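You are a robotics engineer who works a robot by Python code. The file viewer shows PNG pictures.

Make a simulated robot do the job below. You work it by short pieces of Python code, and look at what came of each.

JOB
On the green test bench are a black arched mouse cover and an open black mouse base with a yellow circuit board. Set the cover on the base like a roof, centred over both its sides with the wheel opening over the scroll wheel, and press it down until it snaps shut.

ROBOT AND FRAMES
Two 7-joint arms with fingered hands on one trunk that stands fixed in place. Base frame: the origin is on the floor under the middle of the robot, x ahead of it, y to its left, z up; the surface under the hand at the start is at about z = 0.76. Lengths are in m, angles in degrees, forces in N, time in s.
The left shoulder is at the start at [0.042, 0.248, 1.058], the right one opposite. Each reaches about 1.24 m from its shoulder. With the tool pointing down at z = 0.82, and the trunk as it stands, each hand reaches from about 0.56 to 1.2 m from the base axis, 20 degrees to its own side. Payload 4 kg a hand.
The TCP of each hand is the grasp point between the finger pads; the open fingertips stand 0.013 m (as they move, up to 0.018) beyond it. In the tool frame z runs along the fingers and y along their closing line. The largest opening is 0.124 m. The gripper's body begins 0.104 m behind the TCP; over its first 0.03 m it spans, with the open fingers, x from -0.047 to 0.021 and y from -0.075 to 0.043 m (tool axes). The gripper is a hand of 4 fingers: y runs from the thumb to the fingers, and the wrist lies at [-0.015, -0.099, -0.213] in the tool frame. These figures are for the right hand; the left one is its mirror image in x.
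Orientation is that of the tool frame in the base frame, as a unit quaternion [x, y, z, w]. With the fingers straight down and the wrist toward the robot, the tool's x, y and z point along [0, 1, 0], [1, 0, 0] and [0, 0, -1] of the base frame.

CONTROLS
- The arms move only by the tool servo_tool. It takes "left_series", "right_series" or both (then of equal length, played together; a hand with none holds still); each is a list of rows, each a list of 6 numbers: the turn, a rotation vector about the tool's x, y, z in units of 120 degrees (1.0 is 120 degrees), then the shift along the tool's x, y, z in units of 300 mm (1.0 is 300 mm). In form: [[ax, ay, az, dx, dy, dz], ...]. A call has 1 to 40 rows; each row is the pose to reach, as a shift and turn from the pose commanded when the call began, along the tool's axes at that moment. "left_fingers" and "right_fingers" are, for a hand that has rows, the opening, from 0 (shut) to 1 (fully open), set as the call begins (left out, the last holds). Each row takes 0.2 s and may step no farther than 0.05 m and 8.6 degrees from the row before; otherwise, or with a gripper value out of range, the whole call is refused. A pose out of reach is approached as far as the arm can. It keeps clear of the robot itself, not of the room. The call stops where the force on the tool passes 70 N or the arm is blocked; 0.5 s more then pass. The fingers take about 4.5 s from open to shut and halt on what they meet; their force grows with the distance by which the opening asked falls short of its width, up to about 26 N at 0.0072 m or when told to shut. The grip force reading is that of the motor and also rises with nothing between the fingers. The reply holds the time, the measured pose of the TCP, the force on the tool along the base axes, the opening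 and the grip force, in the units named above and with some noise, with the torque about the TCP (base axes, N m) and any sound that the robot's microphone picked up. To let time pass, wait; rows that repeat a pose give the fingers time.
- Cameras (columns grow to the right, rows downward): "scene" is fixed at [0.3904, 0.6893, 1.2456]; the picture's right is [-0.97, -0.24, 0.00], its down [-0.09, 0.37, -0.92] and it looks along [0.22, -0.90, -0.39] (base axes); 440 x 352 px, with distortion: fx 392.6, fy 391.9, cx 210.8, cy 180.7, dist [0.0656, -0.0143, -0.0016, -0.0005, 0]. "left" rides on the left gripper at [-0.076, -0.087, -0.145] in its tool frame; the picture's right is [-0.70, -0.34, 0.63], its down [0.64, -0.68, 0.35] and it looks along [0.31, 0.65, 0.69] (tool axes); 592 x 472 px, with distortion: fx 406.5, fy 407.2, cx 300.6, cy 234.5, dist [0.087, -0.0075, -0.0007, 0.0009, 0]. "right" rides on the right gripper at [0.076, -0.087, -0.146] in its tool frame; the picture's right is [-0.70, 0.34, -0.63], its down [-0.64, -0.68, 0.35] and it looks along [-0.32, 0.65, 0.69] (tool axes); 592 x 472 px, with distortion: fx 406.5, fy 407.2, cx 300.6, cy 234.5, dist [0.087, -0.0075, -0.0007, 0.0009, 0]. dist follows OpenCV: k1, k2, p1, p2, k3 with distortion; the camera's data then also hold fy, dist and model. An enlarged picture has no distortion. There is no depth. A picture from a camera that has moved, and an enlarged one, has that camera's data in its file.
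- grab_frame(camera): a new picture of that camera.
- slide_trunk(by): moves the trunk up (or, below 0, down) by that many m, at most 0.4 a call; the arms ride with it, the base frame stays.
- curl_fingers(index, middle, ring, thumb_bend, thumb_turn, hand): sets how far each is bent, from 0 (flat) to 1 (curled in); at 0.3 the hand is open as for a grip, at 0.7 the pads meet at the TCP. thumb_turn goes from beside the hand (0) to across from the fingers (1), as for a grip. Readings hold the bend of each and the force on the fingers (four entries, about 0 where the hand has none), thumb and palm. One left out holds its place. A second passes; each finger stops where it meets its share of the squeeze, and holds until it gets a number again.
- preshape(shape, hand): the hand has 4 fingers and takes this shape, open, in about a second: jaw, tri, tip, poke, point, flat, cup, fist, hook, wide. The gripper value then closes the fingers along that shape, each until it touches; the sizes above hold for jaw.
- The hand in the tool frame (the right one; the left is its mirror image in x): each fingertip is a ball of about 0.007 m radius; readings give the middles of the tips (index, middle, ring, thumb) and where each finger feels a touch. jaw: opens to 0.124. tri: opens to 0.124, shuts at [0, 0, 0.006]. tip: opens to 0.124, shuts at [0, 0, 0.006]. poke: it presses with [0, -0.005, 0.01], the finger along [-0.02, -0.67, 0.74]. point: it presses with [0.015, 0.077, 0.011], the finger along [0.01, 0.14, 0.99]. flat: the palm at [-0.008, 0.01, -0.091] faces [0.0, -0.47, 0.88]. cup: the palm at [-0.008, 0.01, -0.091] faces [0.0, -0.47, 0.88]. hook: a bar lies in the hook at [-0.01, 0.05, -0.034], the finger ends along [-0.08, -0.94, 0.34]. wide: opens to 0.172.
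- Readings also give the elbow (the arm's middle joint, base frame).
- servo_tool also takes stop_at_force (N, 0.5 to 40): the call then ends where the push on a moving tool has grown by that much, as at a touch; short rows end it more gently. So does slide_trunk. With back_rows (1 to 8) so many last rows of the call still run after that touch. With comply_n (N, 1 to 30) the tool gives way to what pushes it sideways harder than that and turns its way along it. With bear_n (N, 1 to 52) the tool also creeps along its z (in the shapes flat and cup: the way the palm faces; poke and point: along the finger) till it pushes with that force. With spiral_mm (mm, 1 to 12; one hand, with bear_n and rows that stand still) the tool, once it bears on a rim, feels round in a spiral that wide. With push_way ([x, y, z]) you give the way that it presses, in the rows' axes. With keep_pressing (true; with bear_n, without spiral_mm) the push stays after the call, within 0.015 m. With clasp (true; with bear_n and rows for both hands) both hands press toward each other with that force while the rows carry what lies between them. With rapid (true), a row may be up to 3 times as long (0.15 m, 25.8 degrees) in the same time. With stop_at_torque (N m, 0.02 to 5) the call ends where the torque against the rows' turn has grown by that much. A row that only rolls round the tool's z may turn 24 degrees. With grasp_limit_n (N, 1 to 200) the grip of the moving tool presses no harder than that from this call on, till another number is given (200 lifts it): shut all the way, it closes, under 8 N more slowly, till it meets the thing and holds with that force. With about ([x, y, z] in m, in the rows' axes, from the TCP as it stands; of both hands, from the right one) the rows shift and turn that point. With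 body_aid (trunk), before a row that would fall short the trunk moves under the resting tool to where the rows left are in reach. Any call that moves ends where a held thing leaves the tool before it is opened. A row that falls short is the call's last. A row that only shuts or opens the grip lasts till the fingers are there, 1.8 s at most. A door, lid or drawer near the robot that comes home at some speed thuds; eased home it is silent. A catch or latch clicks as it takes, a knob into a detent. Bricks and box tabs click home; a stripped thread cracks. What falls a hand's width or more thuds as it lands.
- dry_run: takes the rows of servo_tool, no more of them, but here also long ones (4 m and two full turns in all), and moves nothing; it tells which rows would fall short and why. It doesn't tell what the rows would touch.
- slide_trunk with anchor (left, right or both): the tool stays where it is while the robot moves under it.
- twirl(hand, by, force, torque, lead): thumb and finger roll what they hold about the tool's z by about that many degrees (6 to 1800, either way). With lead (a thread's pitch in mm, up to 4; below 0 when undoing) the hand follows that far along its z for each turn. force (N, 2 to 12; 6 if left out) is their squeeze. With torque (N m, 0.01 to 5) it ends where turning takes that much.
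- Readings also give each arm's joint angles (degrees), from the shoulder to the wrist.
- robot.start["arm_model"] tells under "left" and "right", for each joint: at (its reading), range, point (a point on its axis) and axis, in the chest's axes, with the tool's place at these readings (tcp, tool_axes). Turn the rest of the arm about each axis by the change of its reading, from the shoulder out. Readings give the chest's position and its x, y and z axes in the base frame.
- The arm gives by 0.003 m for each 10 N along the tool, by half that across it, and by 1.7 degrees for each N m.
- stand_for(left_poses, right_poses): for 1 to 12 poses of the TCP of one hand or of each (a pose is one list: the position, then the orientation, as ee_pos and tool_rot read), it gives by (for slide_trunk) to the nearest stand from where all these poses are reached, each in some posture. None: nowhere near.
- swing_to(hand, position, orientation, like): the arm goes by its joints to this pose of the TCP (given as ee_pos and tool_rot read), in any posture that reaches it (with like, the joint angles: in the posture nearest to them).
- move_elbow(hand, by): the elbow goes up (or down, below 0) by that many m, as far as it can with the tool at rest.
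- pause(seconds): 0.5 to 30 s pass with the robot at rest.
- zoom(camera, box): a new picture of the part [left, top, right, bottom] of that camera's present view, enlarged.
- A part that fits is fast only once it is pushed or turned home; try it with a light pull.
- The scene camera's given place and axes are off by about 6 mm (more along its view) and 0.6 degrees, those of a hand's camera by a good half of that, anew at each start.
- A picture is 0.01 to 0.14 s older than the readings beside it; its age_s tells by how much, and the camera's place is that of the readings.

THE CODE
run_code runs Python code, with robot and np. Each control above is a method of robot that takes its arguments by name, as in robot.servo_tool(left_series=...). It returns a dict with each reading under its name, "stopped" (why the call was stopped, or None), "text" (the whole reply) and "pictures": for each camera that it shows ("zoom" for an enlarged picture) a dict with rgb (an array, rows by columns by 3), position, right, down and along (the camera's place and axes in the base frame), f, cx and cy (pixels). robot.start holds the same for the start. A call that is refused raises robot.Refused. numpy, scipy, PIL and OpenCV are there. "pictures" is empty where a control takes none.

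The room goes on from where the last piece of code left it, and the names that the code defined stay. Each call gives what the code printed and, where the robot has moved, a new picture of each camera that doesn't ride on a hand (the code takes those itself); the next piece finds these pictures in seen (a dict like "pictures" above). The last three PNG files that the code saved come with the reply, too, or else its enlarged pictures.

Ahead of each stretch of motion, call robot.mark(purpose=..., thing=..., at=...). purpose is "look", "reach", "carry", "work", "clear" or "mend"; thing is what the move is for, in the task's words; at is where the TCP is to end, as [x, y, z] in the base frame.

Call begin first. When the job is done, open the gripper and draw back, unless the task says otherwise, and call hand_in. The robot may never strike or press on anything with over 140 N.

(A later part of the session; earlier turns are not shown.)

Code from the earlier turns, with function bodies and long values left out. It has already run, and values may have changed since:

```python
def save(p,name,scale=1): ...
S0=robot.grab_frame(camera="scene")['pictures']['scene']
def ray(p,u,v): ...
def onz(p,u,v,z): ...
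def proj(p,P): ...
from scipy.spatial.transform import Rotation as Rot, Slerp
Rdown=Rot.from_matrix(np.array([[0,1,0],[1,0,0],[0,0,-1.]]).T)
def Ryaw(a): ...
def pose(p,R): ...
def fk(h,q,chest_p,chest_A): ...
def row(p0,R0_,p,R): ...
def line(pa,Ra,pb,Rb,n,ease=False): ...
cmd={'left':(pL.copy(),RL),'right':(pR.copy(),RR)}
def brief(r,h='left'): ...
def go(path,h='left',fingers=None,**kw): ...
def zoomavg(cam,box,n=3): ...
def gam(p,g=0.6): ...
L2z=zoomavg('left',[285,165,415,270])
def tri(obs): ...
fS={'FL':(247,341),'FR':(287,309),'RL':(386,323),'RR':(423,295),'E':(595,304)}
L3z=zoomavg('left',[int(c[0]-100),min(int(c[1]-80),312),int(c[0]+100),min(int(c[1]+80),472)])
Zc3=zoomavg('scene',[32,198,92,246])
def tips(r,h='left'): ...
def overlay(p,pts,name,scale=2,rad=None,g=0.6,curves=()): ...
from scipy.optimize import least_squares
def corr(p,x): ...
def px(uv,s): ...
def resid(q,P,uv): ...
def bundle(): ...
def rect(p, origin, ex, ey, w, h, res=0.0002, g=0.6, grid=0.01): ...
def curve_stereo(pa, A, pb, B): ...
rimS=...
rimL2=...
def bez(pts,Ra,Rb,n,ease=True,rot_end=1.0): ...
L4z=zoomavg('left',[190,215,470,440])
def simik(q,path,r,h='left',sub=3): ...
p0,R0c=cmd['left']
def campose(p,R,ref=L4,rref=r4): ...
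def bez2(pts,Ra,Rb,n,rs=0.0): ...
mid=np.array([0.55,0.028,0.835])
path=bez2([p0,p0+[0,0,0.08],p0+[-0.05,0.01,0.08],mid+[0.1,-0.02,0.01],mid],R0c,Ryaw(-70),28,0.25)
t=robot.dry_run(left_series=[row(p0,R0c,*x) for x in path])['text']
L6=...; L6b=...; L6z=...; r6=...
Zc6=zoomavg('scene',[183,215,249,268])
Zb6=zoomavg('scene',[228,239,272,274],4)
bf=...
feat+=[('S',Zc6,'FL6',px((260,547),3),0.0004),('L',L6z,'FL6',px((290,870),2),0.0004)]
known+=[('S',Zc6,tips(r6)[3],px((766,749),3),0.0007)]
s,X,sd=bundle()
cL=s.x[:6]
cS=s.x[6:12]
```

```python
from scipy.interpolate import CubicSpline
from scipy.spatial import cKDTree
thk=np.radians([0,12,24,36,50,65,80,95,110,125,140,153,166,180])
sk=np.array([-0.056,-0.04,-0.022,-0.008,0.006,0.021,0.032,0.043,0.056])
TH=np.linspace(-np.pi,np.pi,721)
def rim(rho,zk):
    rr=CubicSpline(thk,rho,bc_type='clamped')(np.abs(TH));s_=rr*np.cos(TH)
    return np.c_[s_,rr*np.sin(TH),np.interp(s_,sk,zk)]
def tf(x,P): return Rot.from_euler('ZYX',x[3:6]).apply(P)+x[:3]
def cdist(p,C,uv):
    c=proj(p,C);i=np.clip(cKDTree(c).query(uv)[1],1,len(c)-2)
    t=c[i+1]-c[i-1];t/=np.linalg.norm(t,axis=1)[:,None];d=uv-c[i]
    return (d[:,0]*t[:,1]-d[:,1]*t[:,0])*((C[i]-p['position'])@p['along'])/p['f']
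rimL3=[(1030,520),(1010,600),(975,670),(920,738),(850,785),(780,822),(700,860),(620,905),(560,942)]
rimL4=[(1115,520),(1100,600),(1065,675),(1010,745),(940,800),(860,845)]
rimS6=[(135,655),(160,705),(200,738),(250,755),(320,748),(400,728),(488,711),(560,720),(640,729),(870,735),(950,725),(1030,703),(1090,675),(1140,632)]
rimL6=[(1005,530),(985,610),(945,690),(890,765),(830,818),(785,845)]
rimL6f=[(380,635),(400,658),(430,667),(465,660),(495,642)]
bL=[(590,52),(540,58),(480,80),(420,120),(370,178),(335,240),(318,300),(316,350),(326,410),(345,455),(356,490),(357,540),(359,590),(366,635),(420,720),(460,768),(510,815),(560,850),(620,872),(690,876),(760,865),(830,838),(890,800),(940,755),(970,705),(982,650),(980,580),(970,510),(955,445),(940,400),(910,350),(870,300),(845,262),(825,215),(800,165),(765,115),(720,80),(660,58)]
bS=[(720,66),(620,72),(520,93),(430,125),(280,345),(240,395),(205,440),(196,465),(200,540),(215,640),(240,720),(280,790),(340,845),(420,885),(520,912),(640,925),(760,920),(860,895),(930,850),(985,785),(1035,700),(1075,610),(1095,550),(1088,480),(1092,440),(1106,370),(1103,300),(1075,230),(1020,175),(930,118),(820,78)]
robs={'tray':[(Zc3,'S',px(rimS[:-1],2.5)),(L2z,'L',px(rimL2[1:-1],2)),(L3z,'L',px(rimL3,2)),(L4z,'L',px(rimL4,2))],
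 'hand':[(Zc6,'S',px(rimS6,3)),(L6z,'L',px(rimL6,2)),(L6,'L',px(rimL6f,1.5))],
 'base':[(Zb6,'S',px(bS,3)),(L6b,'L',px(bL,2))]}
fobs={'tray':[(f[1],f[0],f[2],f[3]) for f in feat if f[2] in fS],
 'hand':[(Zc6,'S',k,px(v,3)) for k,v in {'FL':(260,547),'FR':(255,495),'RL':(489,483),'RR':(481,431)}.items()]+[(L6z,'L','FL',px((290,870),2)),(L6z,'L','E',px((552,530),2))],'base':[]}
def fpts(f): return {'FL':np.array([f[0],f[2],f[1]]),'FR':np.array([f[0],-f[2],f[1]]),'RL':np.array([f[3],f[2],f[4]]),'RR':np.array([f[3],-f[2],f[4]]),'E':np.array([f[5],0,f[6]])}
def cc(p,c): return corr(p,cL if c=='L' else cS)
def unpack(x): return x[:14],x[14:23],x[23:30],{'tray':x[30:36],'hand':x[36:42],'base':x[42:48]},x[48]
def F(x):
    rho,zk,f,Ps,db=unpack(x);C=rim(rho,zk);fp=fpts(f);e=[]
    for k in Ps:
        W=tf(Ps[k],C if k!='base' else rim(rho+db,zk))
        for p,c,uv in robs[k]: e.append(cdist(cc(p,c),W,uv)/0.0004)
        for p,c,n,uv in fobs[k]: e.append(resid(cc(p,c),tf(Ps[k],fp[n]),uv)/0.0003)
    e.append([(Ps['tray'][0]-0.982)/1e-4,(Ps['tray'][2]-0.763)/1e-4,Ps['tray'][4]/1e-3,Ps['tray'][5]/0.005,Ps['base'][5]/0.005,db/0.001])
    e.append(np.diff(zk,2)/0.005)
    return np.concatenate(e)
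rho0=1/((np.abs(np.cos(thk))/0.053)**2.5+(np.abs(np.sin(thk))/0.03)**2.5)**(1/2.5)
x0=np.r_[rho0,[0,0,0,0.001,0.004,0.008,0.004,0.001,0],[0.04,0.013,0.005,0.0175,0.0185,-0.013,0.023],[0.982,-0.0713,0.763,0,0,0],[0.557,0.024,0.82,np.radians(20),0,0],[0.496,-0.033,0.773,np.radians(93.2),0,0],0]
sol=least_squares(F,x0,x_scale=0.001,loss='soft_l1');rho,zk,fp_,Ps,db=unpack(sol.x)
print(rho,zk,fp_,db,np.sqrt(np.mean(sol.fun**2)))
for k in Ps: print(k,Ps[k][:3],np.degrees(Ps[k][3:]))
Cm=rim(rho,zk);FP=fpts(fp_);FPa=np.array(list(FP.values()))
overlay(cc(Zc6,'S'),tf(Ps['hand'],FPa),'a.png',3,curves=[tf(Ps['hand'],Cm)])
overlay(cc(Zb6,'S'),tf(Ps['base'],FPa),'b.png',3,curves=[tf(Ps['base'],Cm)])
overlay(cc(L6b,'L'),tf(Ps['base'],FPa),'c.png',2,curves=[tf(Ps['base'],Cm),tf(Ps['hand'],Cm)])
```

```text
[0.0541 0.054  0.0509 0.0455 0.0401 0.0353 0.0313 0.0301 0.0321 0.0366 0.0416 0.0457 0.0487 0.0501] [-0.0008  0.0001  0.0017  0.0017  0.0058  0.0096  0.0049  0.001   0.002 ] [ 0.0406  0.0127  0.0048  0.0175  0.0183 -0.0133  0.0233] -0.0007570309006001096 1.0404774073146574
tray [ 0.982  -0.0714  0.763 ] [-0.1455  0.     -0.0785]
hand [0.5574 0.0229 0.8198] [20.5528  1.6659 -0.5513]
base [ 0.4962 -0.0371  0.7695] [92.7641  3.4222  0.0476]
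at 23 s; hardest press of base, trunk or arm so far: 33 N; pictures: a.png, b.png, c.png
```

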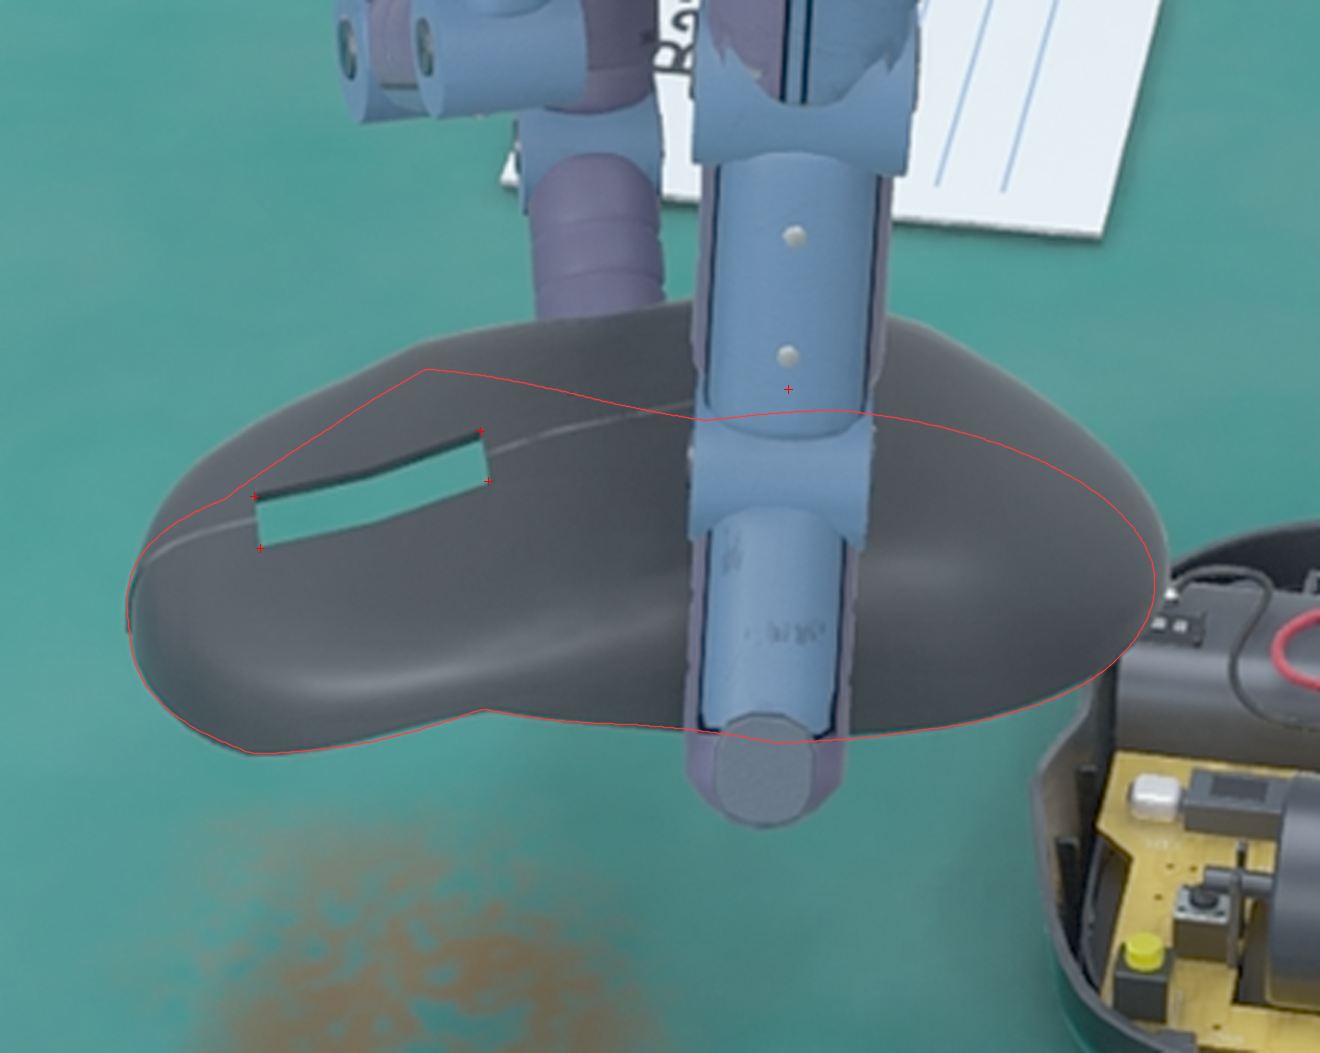

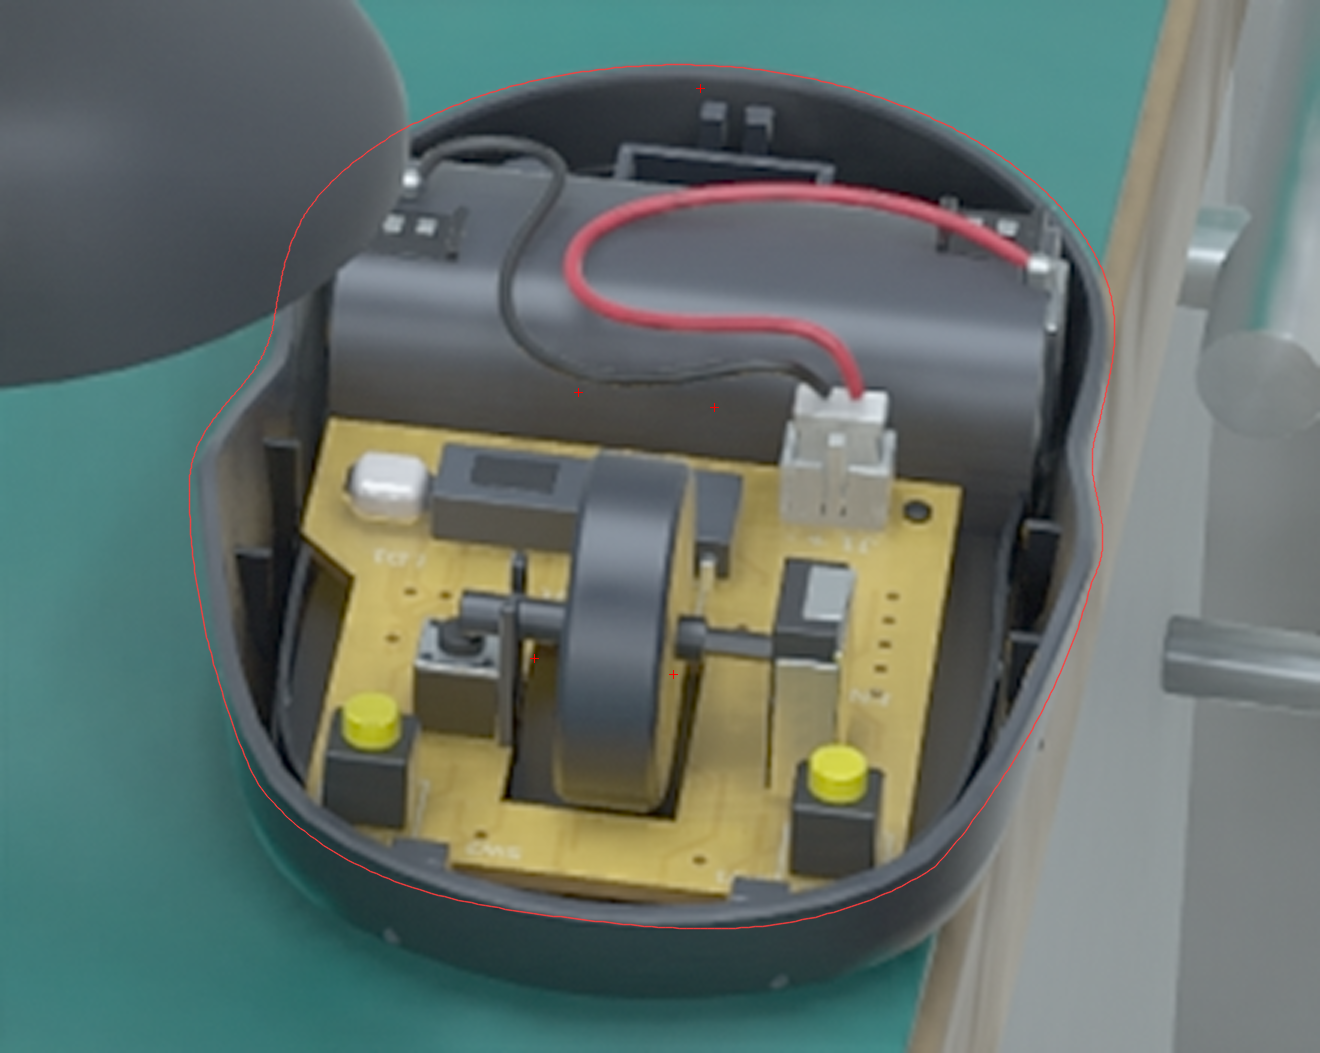

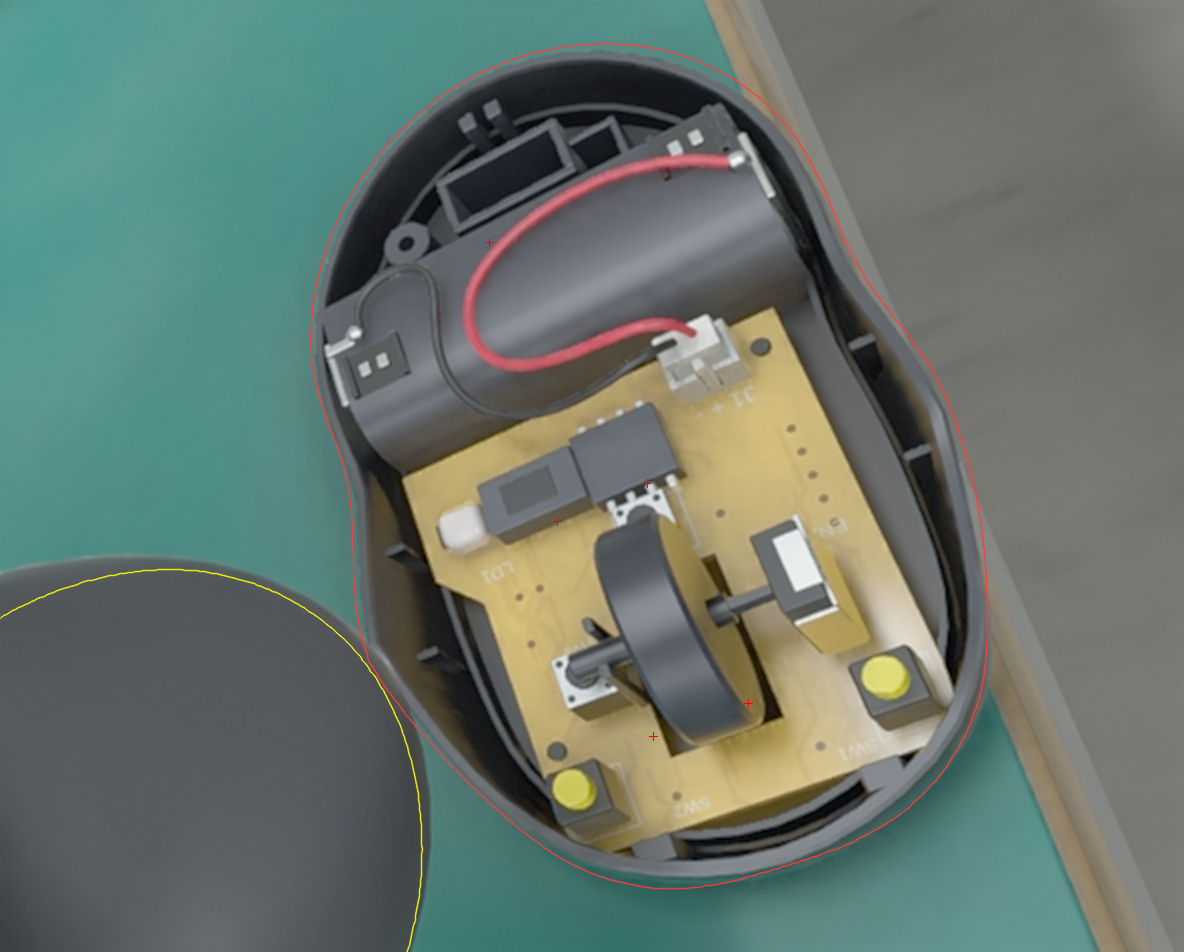

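```python
def RP(x): return Rot.from_euler('ZYX',x[3:6])
def tool_for(Pcov,Pgoal,r):
    D=RP(Pgoal)*RP(Pcov).inv()
    return Pgoal[:3]+D.apply(np.array(r['left_ee_pos'])-Pcov[:3]),D*Rot.from_quat(r['left_tool_rot'])
Pg=Ps['base'].copy();Pg[3]=np.radians(93.0);Pg[4]=np.radians(3.0);Pg[5]=0
pt,Rt=tool_for(Ps['hand'],Pg,r6);print(pt,(Rt*Rdown.inv()).as_euler('xyz',degrees=True))
p0,R0c=cmd['left'];print(p0,(R0c*Rdown.inv()).as_euler('xyz',degrees=True))
off=np.array([0.0,0.002,0.0])
hv=pt+[0,0,0.015]+off
path=bez([p0,p0+[-0.02,-0.05,0],hv+[0,0,0.035],hv+[0,0,0.025],hv],R0c,Rt,20,rot_end=0.8)
o=simik(r6['left_joint angles'],path,r6)
for (q,e),(p,R) in list(zip(o,path))[::2]: print(p,q.round(),e,np.linalg.norm(e-S0['position']).round(3))
print(robot.dry_run(left_series=[row(p0,R0c,*x) for x in path])['text'])
```

```text
[ 0.4926 -0.0438  0.7852] [-1.248   0.4007  2.2316]
[0.55  0.028 0.835] [  0.   0. -70.]
[0.5494 0.0266 0.835 ] [ 128.   39. -124.  129.   85.  -29.   22.] [0.4237 0.5508 1.2461] 0.142
[0.5448 0.0165 0.835 ] [ 128.   38. -124.  130.   76.  -31.   37.] [0.4296 0.5415 1.2489] 0.153
[0.5357 0.001  0.8349] [ 126.   36. -121.  132.   64.  -39.   57.] [0.4426 0.5289 1.2408] 0.169
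[ 0.5235 -0.015   0.8342] [ 124.   33. -117.  134.   57.  -50.   76.] [0.4608 0.5072 1.232 ] 0.196
[ 0.5109 -0.0278  0.8322] [ 122.   30. -115.  136.   55.  -62.   92.] [0.4799 0.4756 1.2293] 0.232
[ 0.5011 -0.036   0.8281] [ 121.   26. -113.  137.   56.  -72.  106.] [0.4961 0.4422 1.2283] 0.269
[ 0.4954 -0.0401  0.8216] [ 120.   22. -113.  136.   58.  -79.  116.] [0.5078 0.4156 1.2248] 0.299
[ 0.4931 -0.0415  0.8137] [ 119.   21. -112.  136.   59.  -82.  122.] [0.5149 0.4005 1.2192] 0.316
[ 0.4926 -0.0418  0.8059] [ 119.   20. -113.  136.   58.  -83.  123.] [0.5179 0.3967 1.2139] 0.321
[ 0.4926 -0.0418  0.8009] [ 118.   20. -113.  136.   58.  -83.  124.] [0.5194 0.3955 1.2106] 0.323
every row is in reach
left fingertips at the last pose, as now bent (base frame): [[0.531, -0.051, 0.794], [0.53, -0.034, 0.793], [0.487, -0.019, 0.878], [0.456, -0.045, 0.793]]
at 23 s; hardest press of base, trunk or arm so far: 33 N; pictures: scene
```

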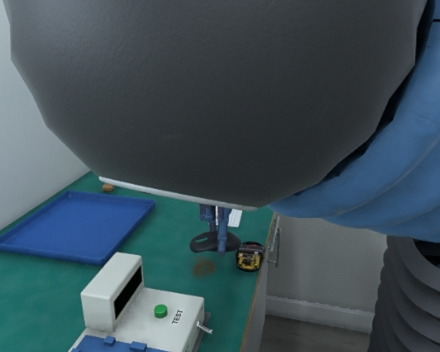

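```python
robot.mark(purpose="carry",thing="black arched mouse cover",at=[float(x) for x in pt])
r=go(path);r7=r
print(r['left_fingertips'],r.get('left_touch'),r['left_elbow'],r['left_joint angles'])
def carried(Pc,ra,rb):
    D=Rot.from_quat(rb['left_tool_rot'])*Rot.from_quat(ra['left_tool_rot']).inv()
    return np.r_[np.array(rb['left_ee_pos'])+D.apply(Pc[:3]-np.array(ra['left_ee_pos'])),(D*RP(Pc)).as_euler('ZYX')]
P7=carried(Ps['hand'],r6,r7);print(P7[:3],np.degrees(P7[3:]))
L7=robot.grab_frame(camera="left")['pictures']['left']
L7z=zoomavg('left',[200,235,490,467])
Z7=zoomavg('scene',[220,226,280,274],4)
overlay(cc(Z7,'S'),np.r_[tf(P7,FPa)],'a.png',3,curves=[tf(P7,Cm),tf(Ps['base'],rim(rho+db,zk))])
overlay(cc(L7z,'L'),tf(P7,FPa),'b.png',2,curves=[tf(P7,Cm),tf(Ps['base'],rim(rho+db,zk))])
save(gam(L7z),'c.png',2)
```

```text
t 27.8 stopped None pos [0.4932, -0.0439, 0.7974] rot(xyz) [-1.21  0.43  2.1 ] F [-0.1, 0.2, -0.3] T [-0.01, -0.02, 0.0] w 0.0588 g 12.1 ff [5.0, 5.5, 0.0, 0.0, 9.3, 0.0]
[[-0.0092, 0.0371, 0.0045], [0.0092, 0.0376, 0.005], [0.0239, -0.0071, -0.0804], [0.0005, -0.0373, 0.0061]] [[-0.0091, 0.0326, 0.0049], [0.0096, 0.0333, 0.0053], None, [-0.0016, -0.0249, -0.0033]] [0.5169, 0.3944, 1.2054] [118.2, 20.2, -112.8, 136.0, 57.5, -83.4, 123.7]
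[ 0.4968 -0.0372  0.7817] [92.8717  2.9593  0.0262]
at 28 s; hardest press of base, trunk or arm so far: 33 N; pictures: scene, a.png, b.png, c.png
```

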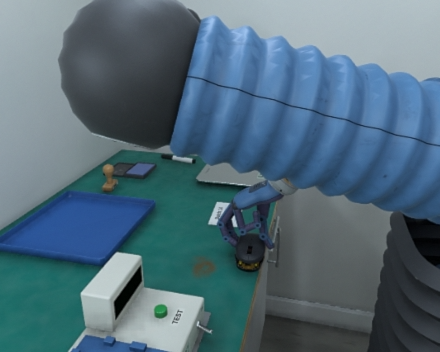

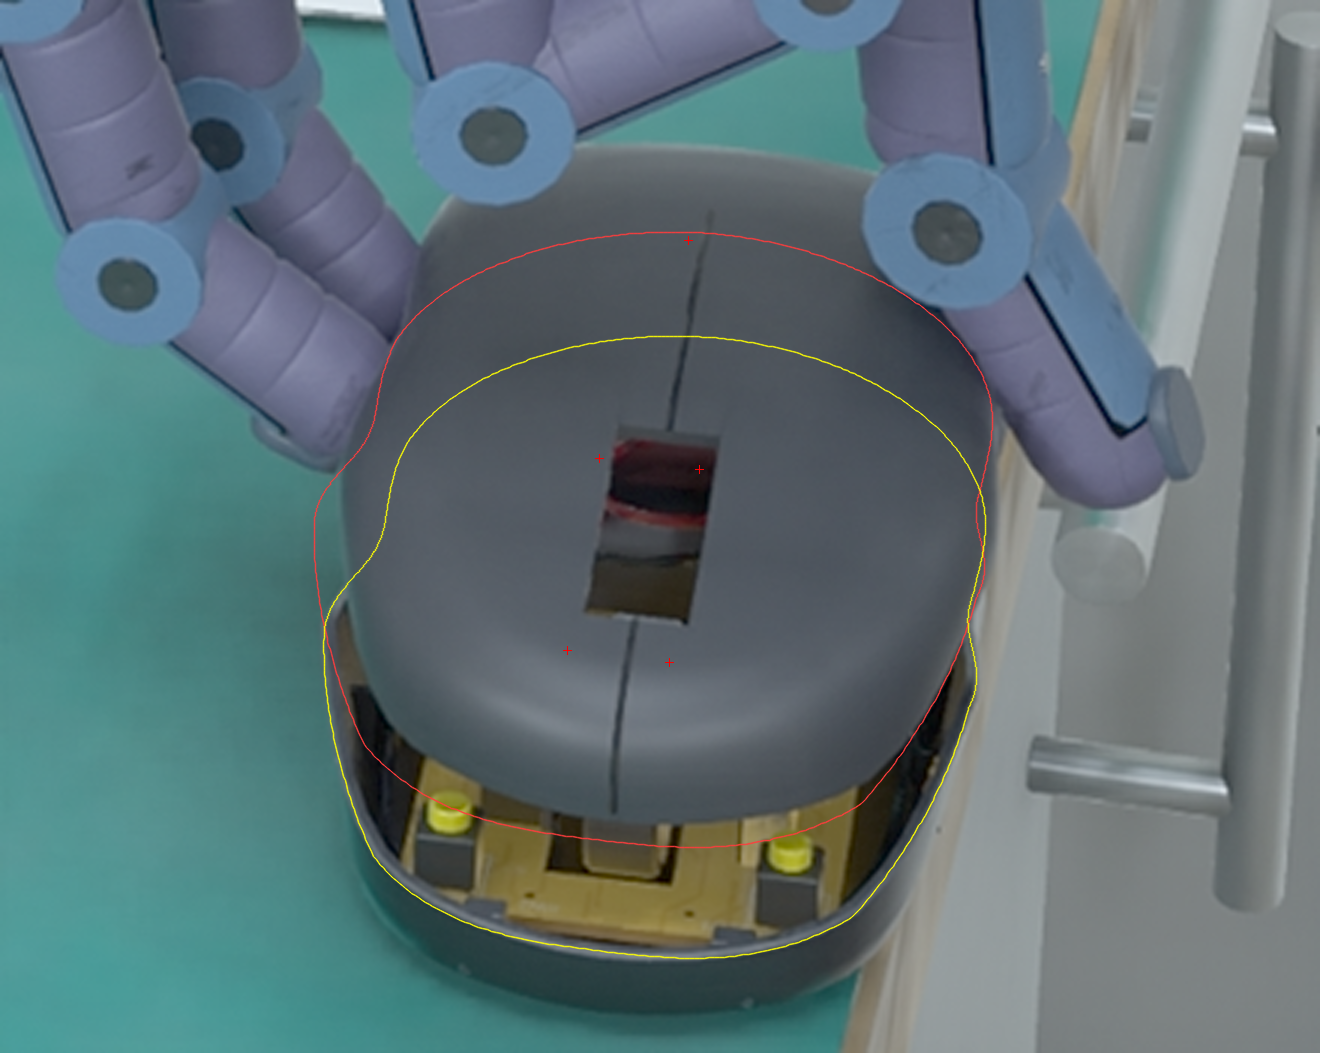

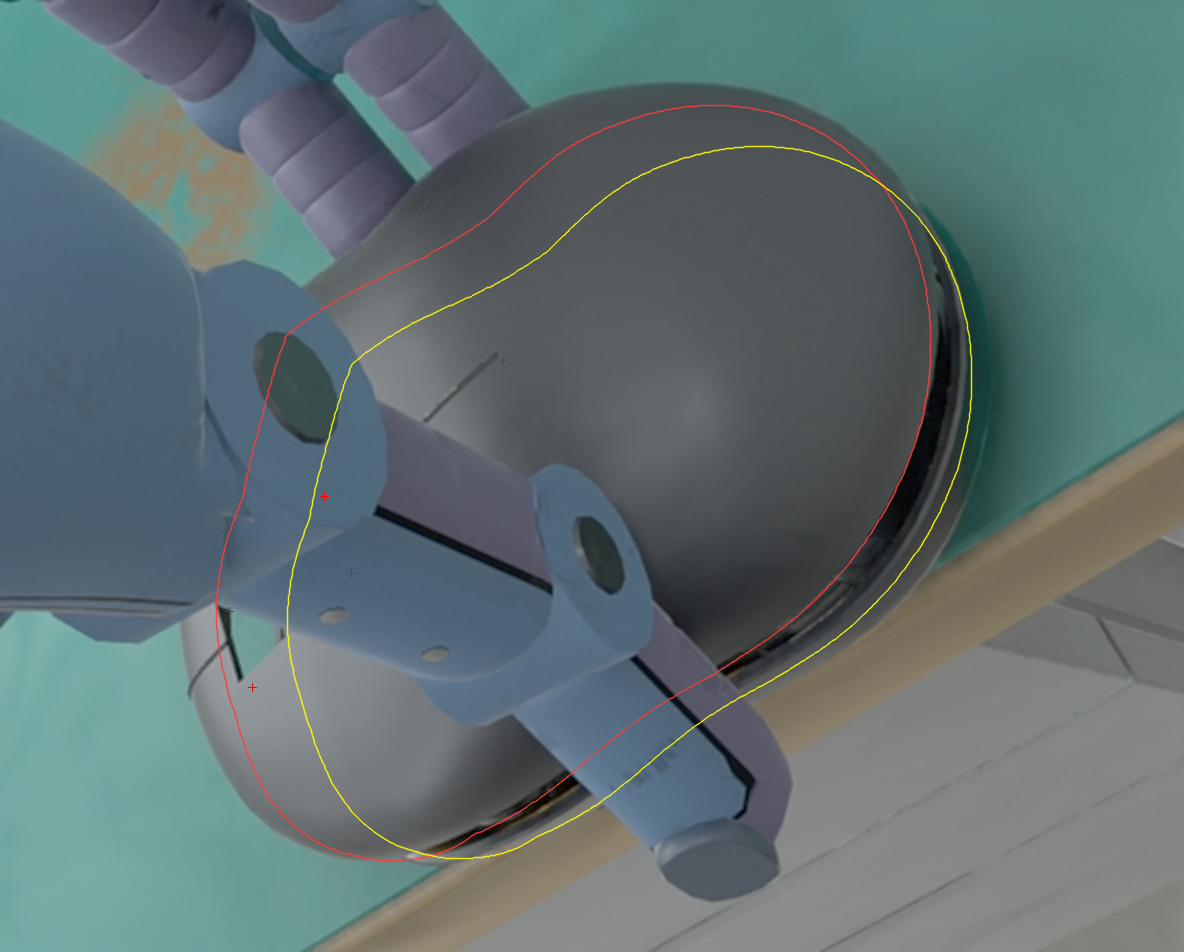

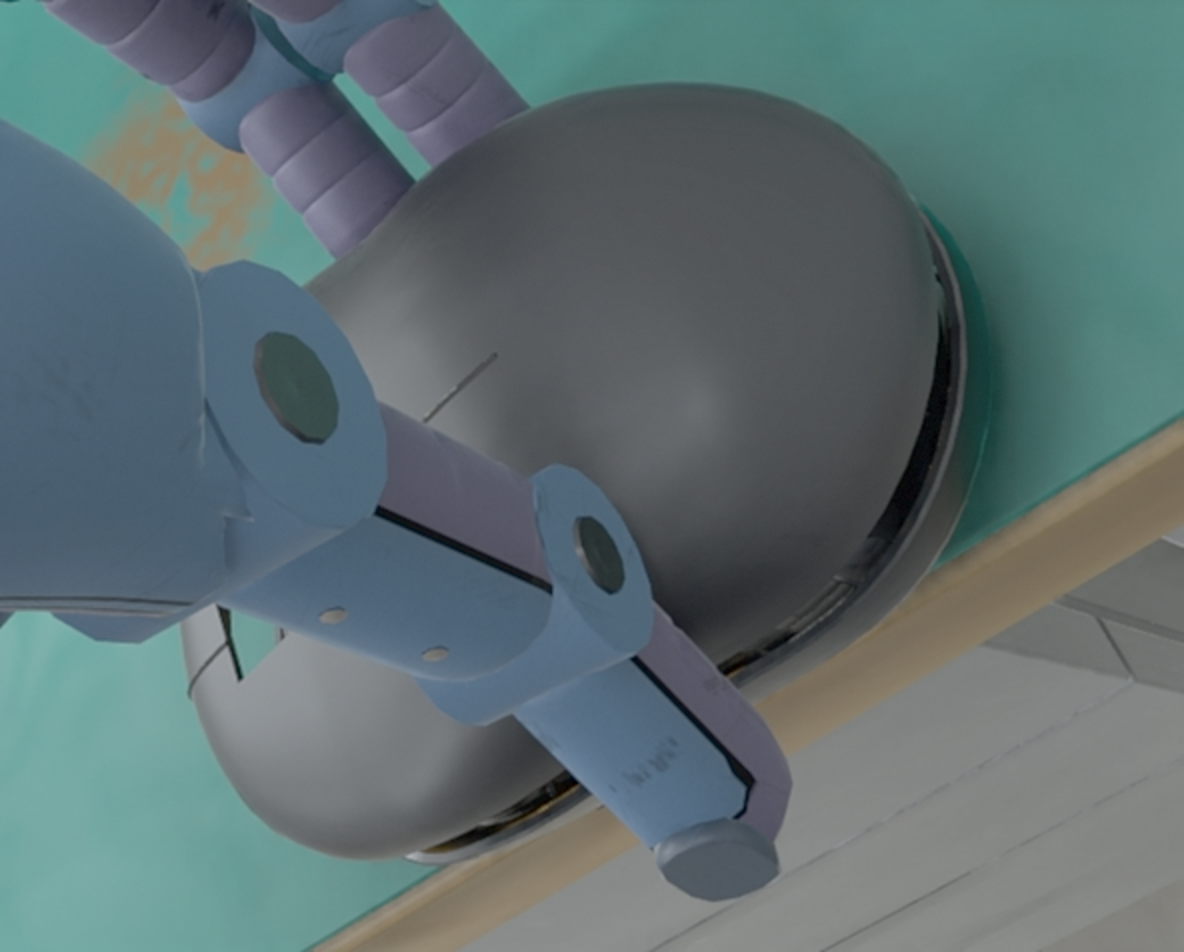

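```python
L7a=zoomavg('left',[345,280,470,410],4)
L7b=zoomavg('left',[240,370,365,470],4)
for p,n in ((L7a,'a.png'),(L7b,'b.png')):
    overlay(cc(p,'L'),[],n,2,g=0.5)
print(L7z['position'],campose(r7['left_ee_pos'],Rot.from_quat(r7['left_tool_rot']),L6,r6)['position'])
print(L7z['along'],campose(r7['left_ee_pos'],Rot.from_quat(r7['left_tool_rot']),L6,r6)['along'])
for a,b in (((552,530),(497,353)),((290,870),(240,682))):
    print((px(a,2)-[L6z['cx'],L6z['cy']])/L6z['f'],(px(b,2)-[L7z['cx'],L7z['cy']])/L7z['f'])
```

```text
[ 0.41   -0.12    0.9476] [ 0.4105 -0.1184  0.9441]
[ 0.6333  0.3244 -0.7026] [ 0.6331  0.3221 -0.704 ]
[0.0467 0.2063] [0.0488 0.2054]
[-0.1038  0.4016] [-0.1039  0.4009]
at 28 s; hardest press of base, trunk or arm so far: 33 N; pictures: a.png, b.png
```

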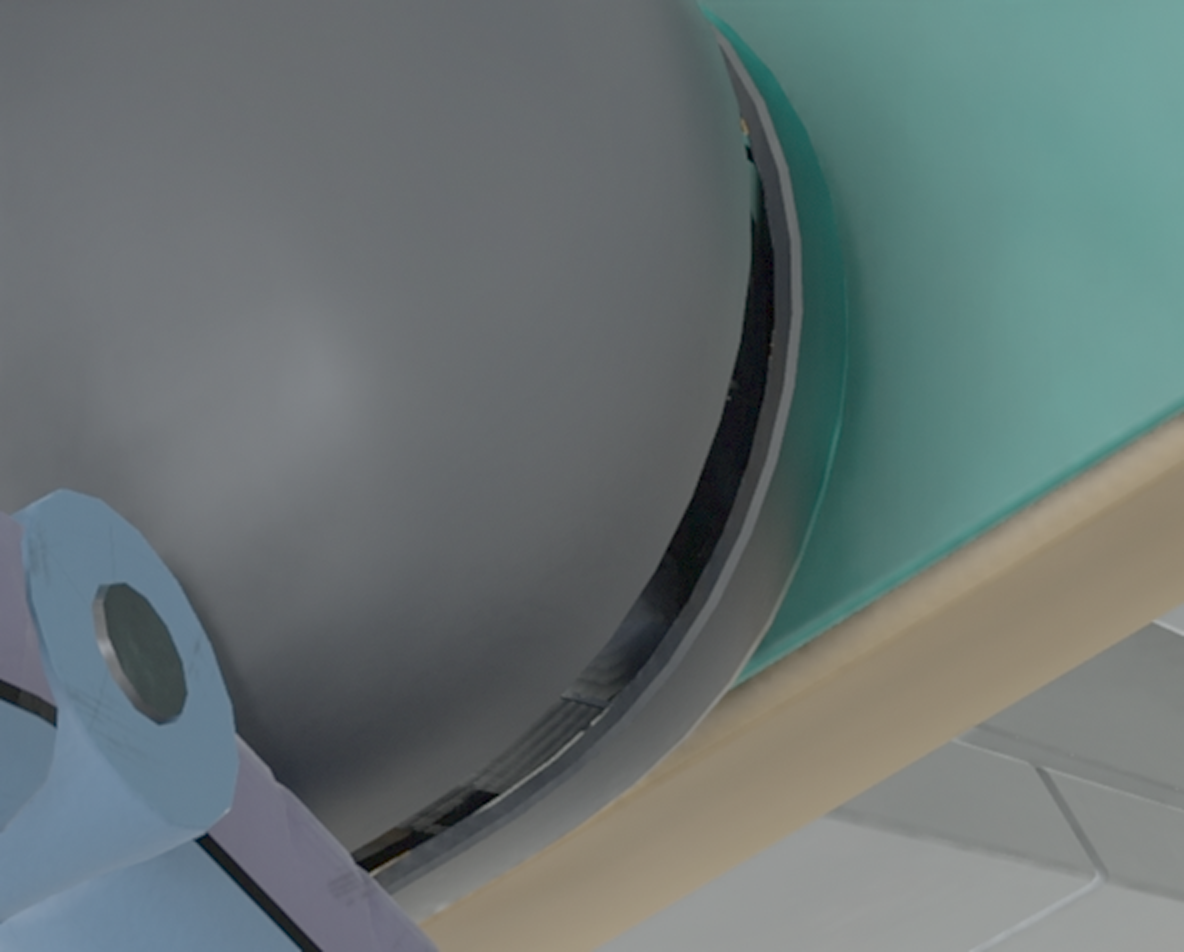

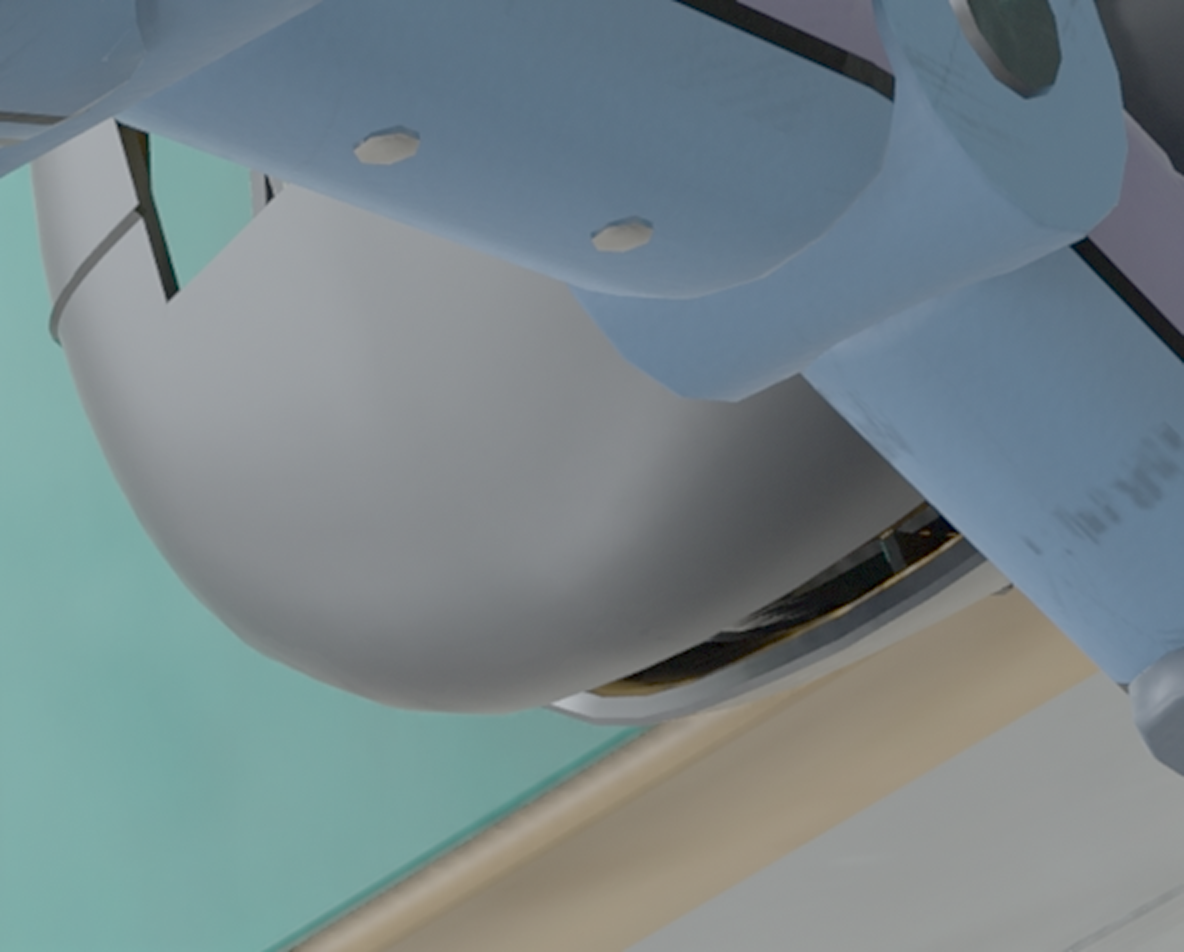

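```python
def shiftcam(p,d,piv):
    q=dict(p);D=Rot.from_rotvec(d[3:]);q['position']=piv+D.apply(p['position']-piv)+d[:3]
    for k in ('right','down','along'): q[k]=D.apply(p[k])
    return q
def camR(p):
    return Rot.from_matrix(np.array([p['right'],p['down'],p['along']]).T)
def carriedcam(Pc,pa,pb):
    D=camR(pb)*camR(pa).inv()
    return np.r_[pb['position']+D.apply(Pc[:3]-pa['position']),(D*RP(Pc)).as_euler('ZYX')]
P7=carriedcam(Ps['hand'],L6z,L7z);print('carried',P7[:3],np.degrees(P7[3:]))
Cb=tf(Ps['base'],rim(rho+db,zk))
def fitnow(P0,feats,rims,brims):
    def F(x):
        P=x[:6];d=x[6:];cam=lambda p,c: cc(p,c) if c=='S' else shiftcam(cc(p,c),d,P0[:3])
        e=[d[:3]/0.0015,d[3:]/np.radians(0.3),(P[:3]-P0[:3]-d[:3])/0.0015,(P[3:]-P0[3:])/np.radians(1.5)]
        for p,c,n,uv in feats: e.append(resid(cam(p,c),tf(P,FP[n]),uv)/0.0003)
        for p,c,uv in rims: e.append(cdist(cam(p,c),tf(P,Cm),uv)/0.0005)
        for p,c,uv in brims: e.append(cdist(cam(p,c),Cb,uv)/0.0005)
        return np.concatenate(e)
    s=least_squares(F,np.r_[P0,np.zeros(6)],x_scale=0.001)
    sd=np.sqrt(np.diag(np.linalg.inv(s.jac.T@s.jac)))
    print('cover',s.x[:3],np.degrees(s.x[3:6]),'cam',s.x[6:9],np.degrees(s.x[9:]),'rms',np.sqrt(np.mean(s.fun**2)),'sd',sd[:3],np.degrees(sd[3:6]))
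    return s.x[:6],s.x[6:]
f7=[(Z7,'S',k,px(v,3)) for k,v in {'FL':(689,625),'FR':(584,612),'RL':(720,435),'RR':(618,424),'E':(711,208)}.items()]+[(L7z,'L','E',px((497,353),2)),(L7b,'L','FL',px((168,302),2))]
rims7=[(Z7,'S',px([(400,740),(450,772),(520,800),(614,818),(700,823),(780,812),(850,787),(900,750),(345,520),(995,540)],3)),
 (L7a,'L',px([(751,240),(742,330),(720,425),(684,520),(640,597),(580,677),(510,745),(440,800),(360,848)],2)),
 (L7b,'L',px([(920,505),(840,558),(760,610),(720,633),(650,665),(570,697),(480,714)],2))]
br7=[(L7a,'L',px([(764,101),(787,168),(800,238),(802,310),(795,388),(778,460),(748,540),(708,616),(660,682),(600,744),(530,802),(450,857),(395,893)],2)),
 (L7b,'L',px([(980,563),(900,608),(820,652),(740,693),(680,716),(630,724),(575,718)],2))]
P7f,d7=fitnow(P7,f7,rims7,br7)
print('goal',Pg[:3],np.degrees(Pg[3:]),'delta',Pg[:3]-P7f[:3])
overlay(cc(Z7,'S'),tf(P7f,FPa),'a.png',3,curves=[tf(P7f,Cm),Cb])
overlay(shiftcam(cc(L7z,'L'),d7,P7[:3]),tf(P7f,FPa),'b.png',2,curves=[tf(P7f,Cm),Cb])
```

```text
carried [ 0.4963 -0.0383  0.7855] [92.9062  2.8046 -0.0232]
cover [ 0.4953 -0.0393  0.7845] [92.3009  3.4539 -0.3119] cam [-0.0002  0.0003 -0.0022] [-0.2567 -0.3937 -0.1635] rms 0.8913201993290915 sd [0.0003 0.0003 0.0002] [0.289  0.3708 0.7665]
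goal [ 0.4962 -0.0371  0.7695] [93.  3.  0.] delta [ 0.0009  0.0022 -0.015 ]
at 28 s; hardest press of base, trunk or arm so far: 33 N; pictures: a.png, b.png
```

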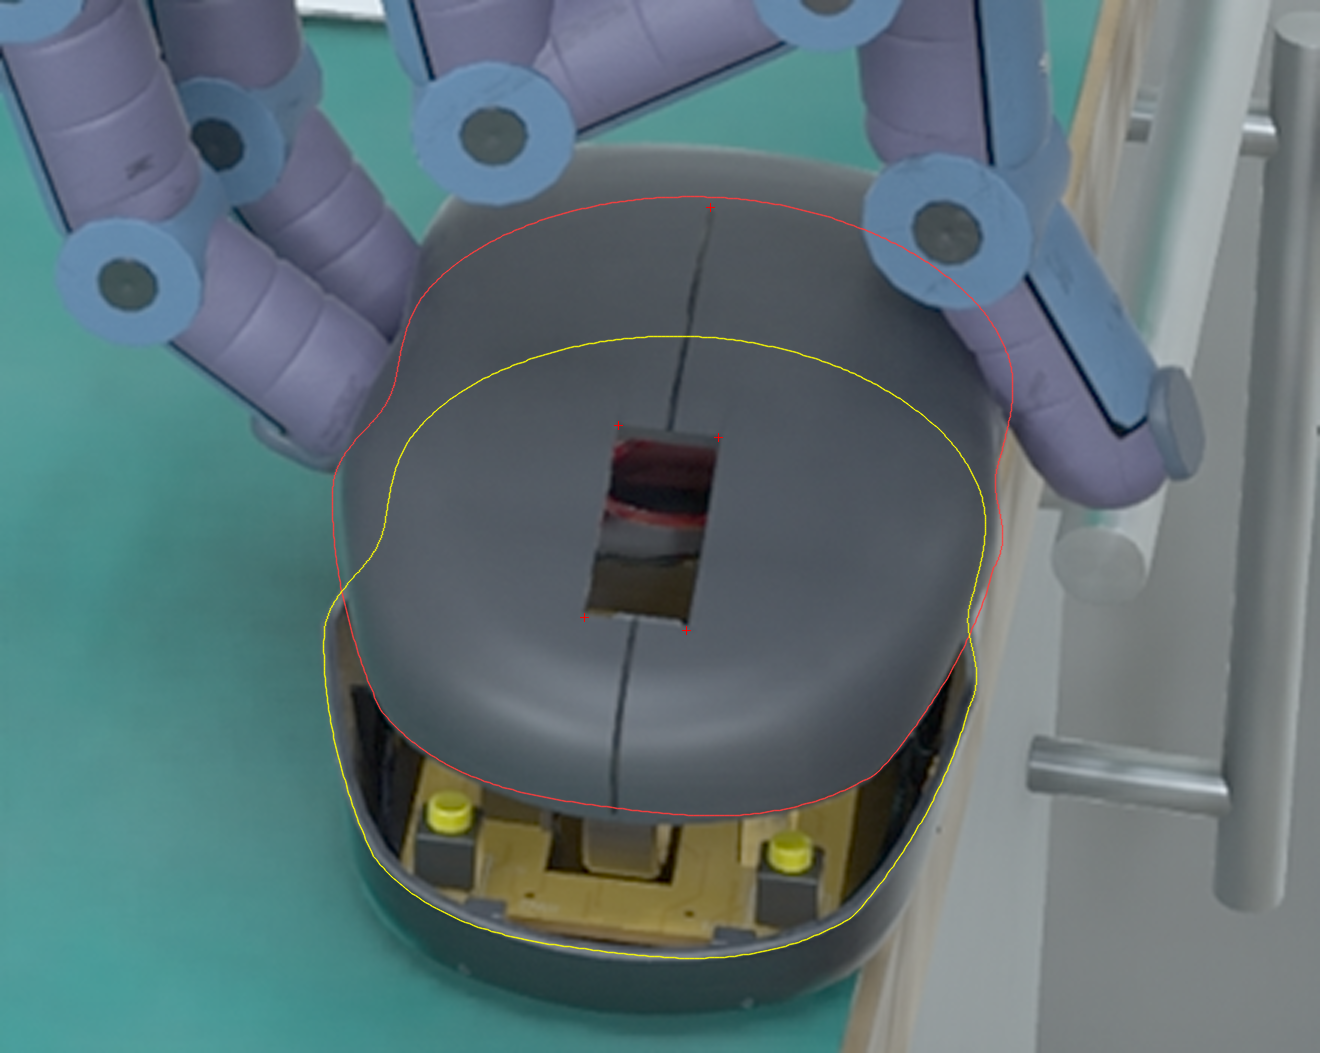

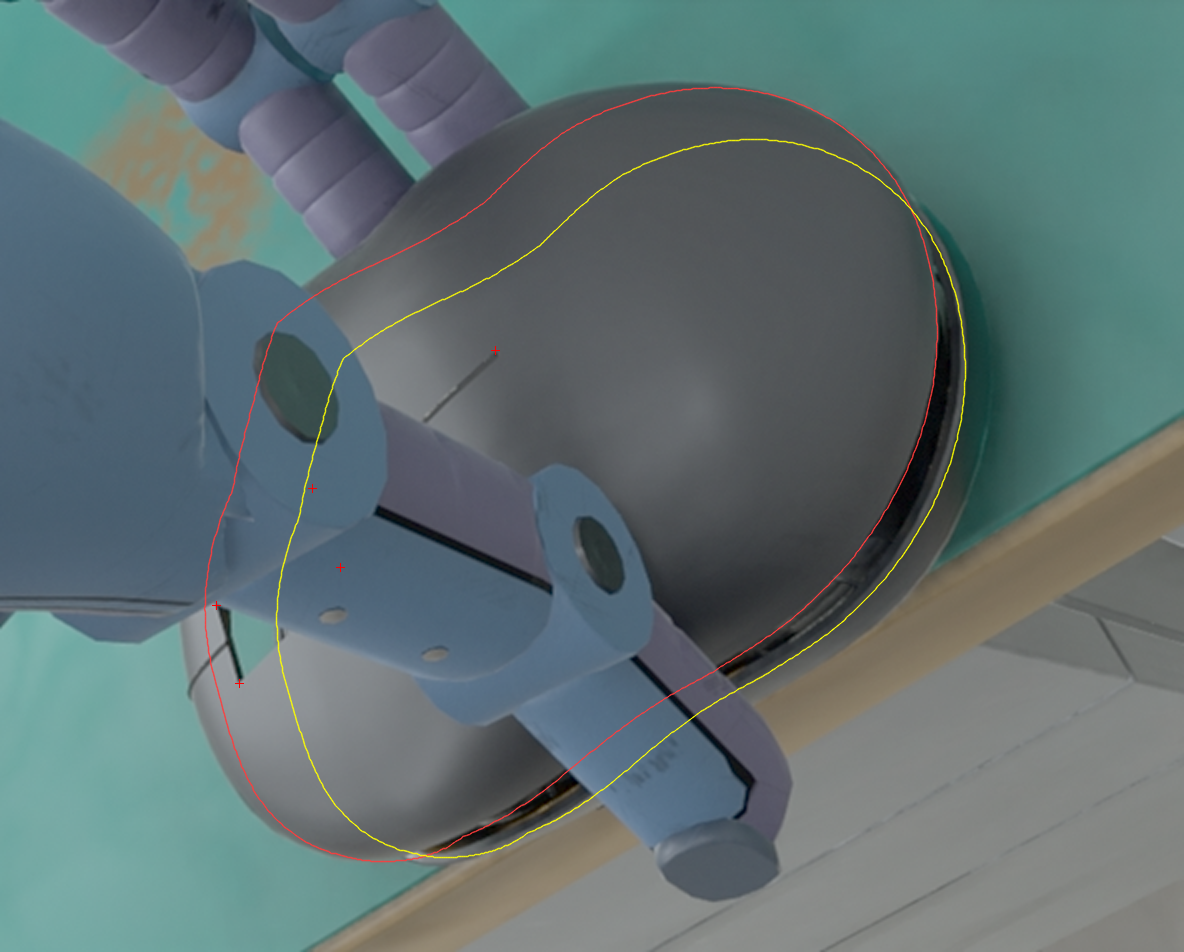

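```python
print('axle',tri([(cc(Zb6,'S'),*px((690,638),3)),(cc(L6b,'L'),*px((718,612),2))]),'opening centre',tf(Pg,FPa[:4].mean(0)))
p0,R0c=cmd['left']
D=Rot.from_euler('z',0.6,degrees=True)
R1=D*R0c
p1=p0+np.array([0.001,0.0018,-0.0105])
path=[(p0+[0.0006,0.001,-0.002],Rot.from_euler('z',0.3,degrees=True)*R0c),(p0+[0.001,0.0018,-0.005],R1),(p0+[0.001,0.0018,-0.007],R1),(p0+[0.001,0.0018,-0.009],R1),(p1,R1)]
r=go(path,stop_at_force=3);r8=r
def look(tag):
    Lz=zoomavg('left',[200,235,490,467]);Z=zoomavg('scene',[220,226,280,274],4)
    La=zoomavg('left',[345,280,470,410],3);Lb=zoomavg('left',[240,370,365,470],3)
    return Lz,Z,La,Lb
L8z,Z8,L8a,L8b=look(8)
P8=carriedcam(P7f,L7z,L8z);print('carried',P8[:3],np.degrees(P8[3:]))
overlay(cc(Z8,'S'),tf(P8,FPa),'a.png',3)
overlay(L8a,[],'b.png',2,g=0.5);overlay(L8b,[],'c.png',2,g=0.5)
```

```text
axle (array([ 0.4901, -0.008 ,  0.7748]), [0.15, 0.15]) opening centre [ 0.4946 -0.0073  0.7834]
t 29.2 stopped None pos [0.4958, -0.0432, 0.7872] rot(xyz) [-1.04  0.59  2.43] F [0.4, -0.4, 1.1] T [0.04, -0.02, -0.01] w 0.0587 g 11.6 ff [4.8, 5.4, 0.1, 0.0, 9.6, 0.0]
carried [ 0.4986 -0.039   0.7707] [92.6882  3.374  -0.1592]
at 29 s; hardest press of base, trunk or arm so far: 33 N; pictures: scene, a.png, b.png, c.png
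```

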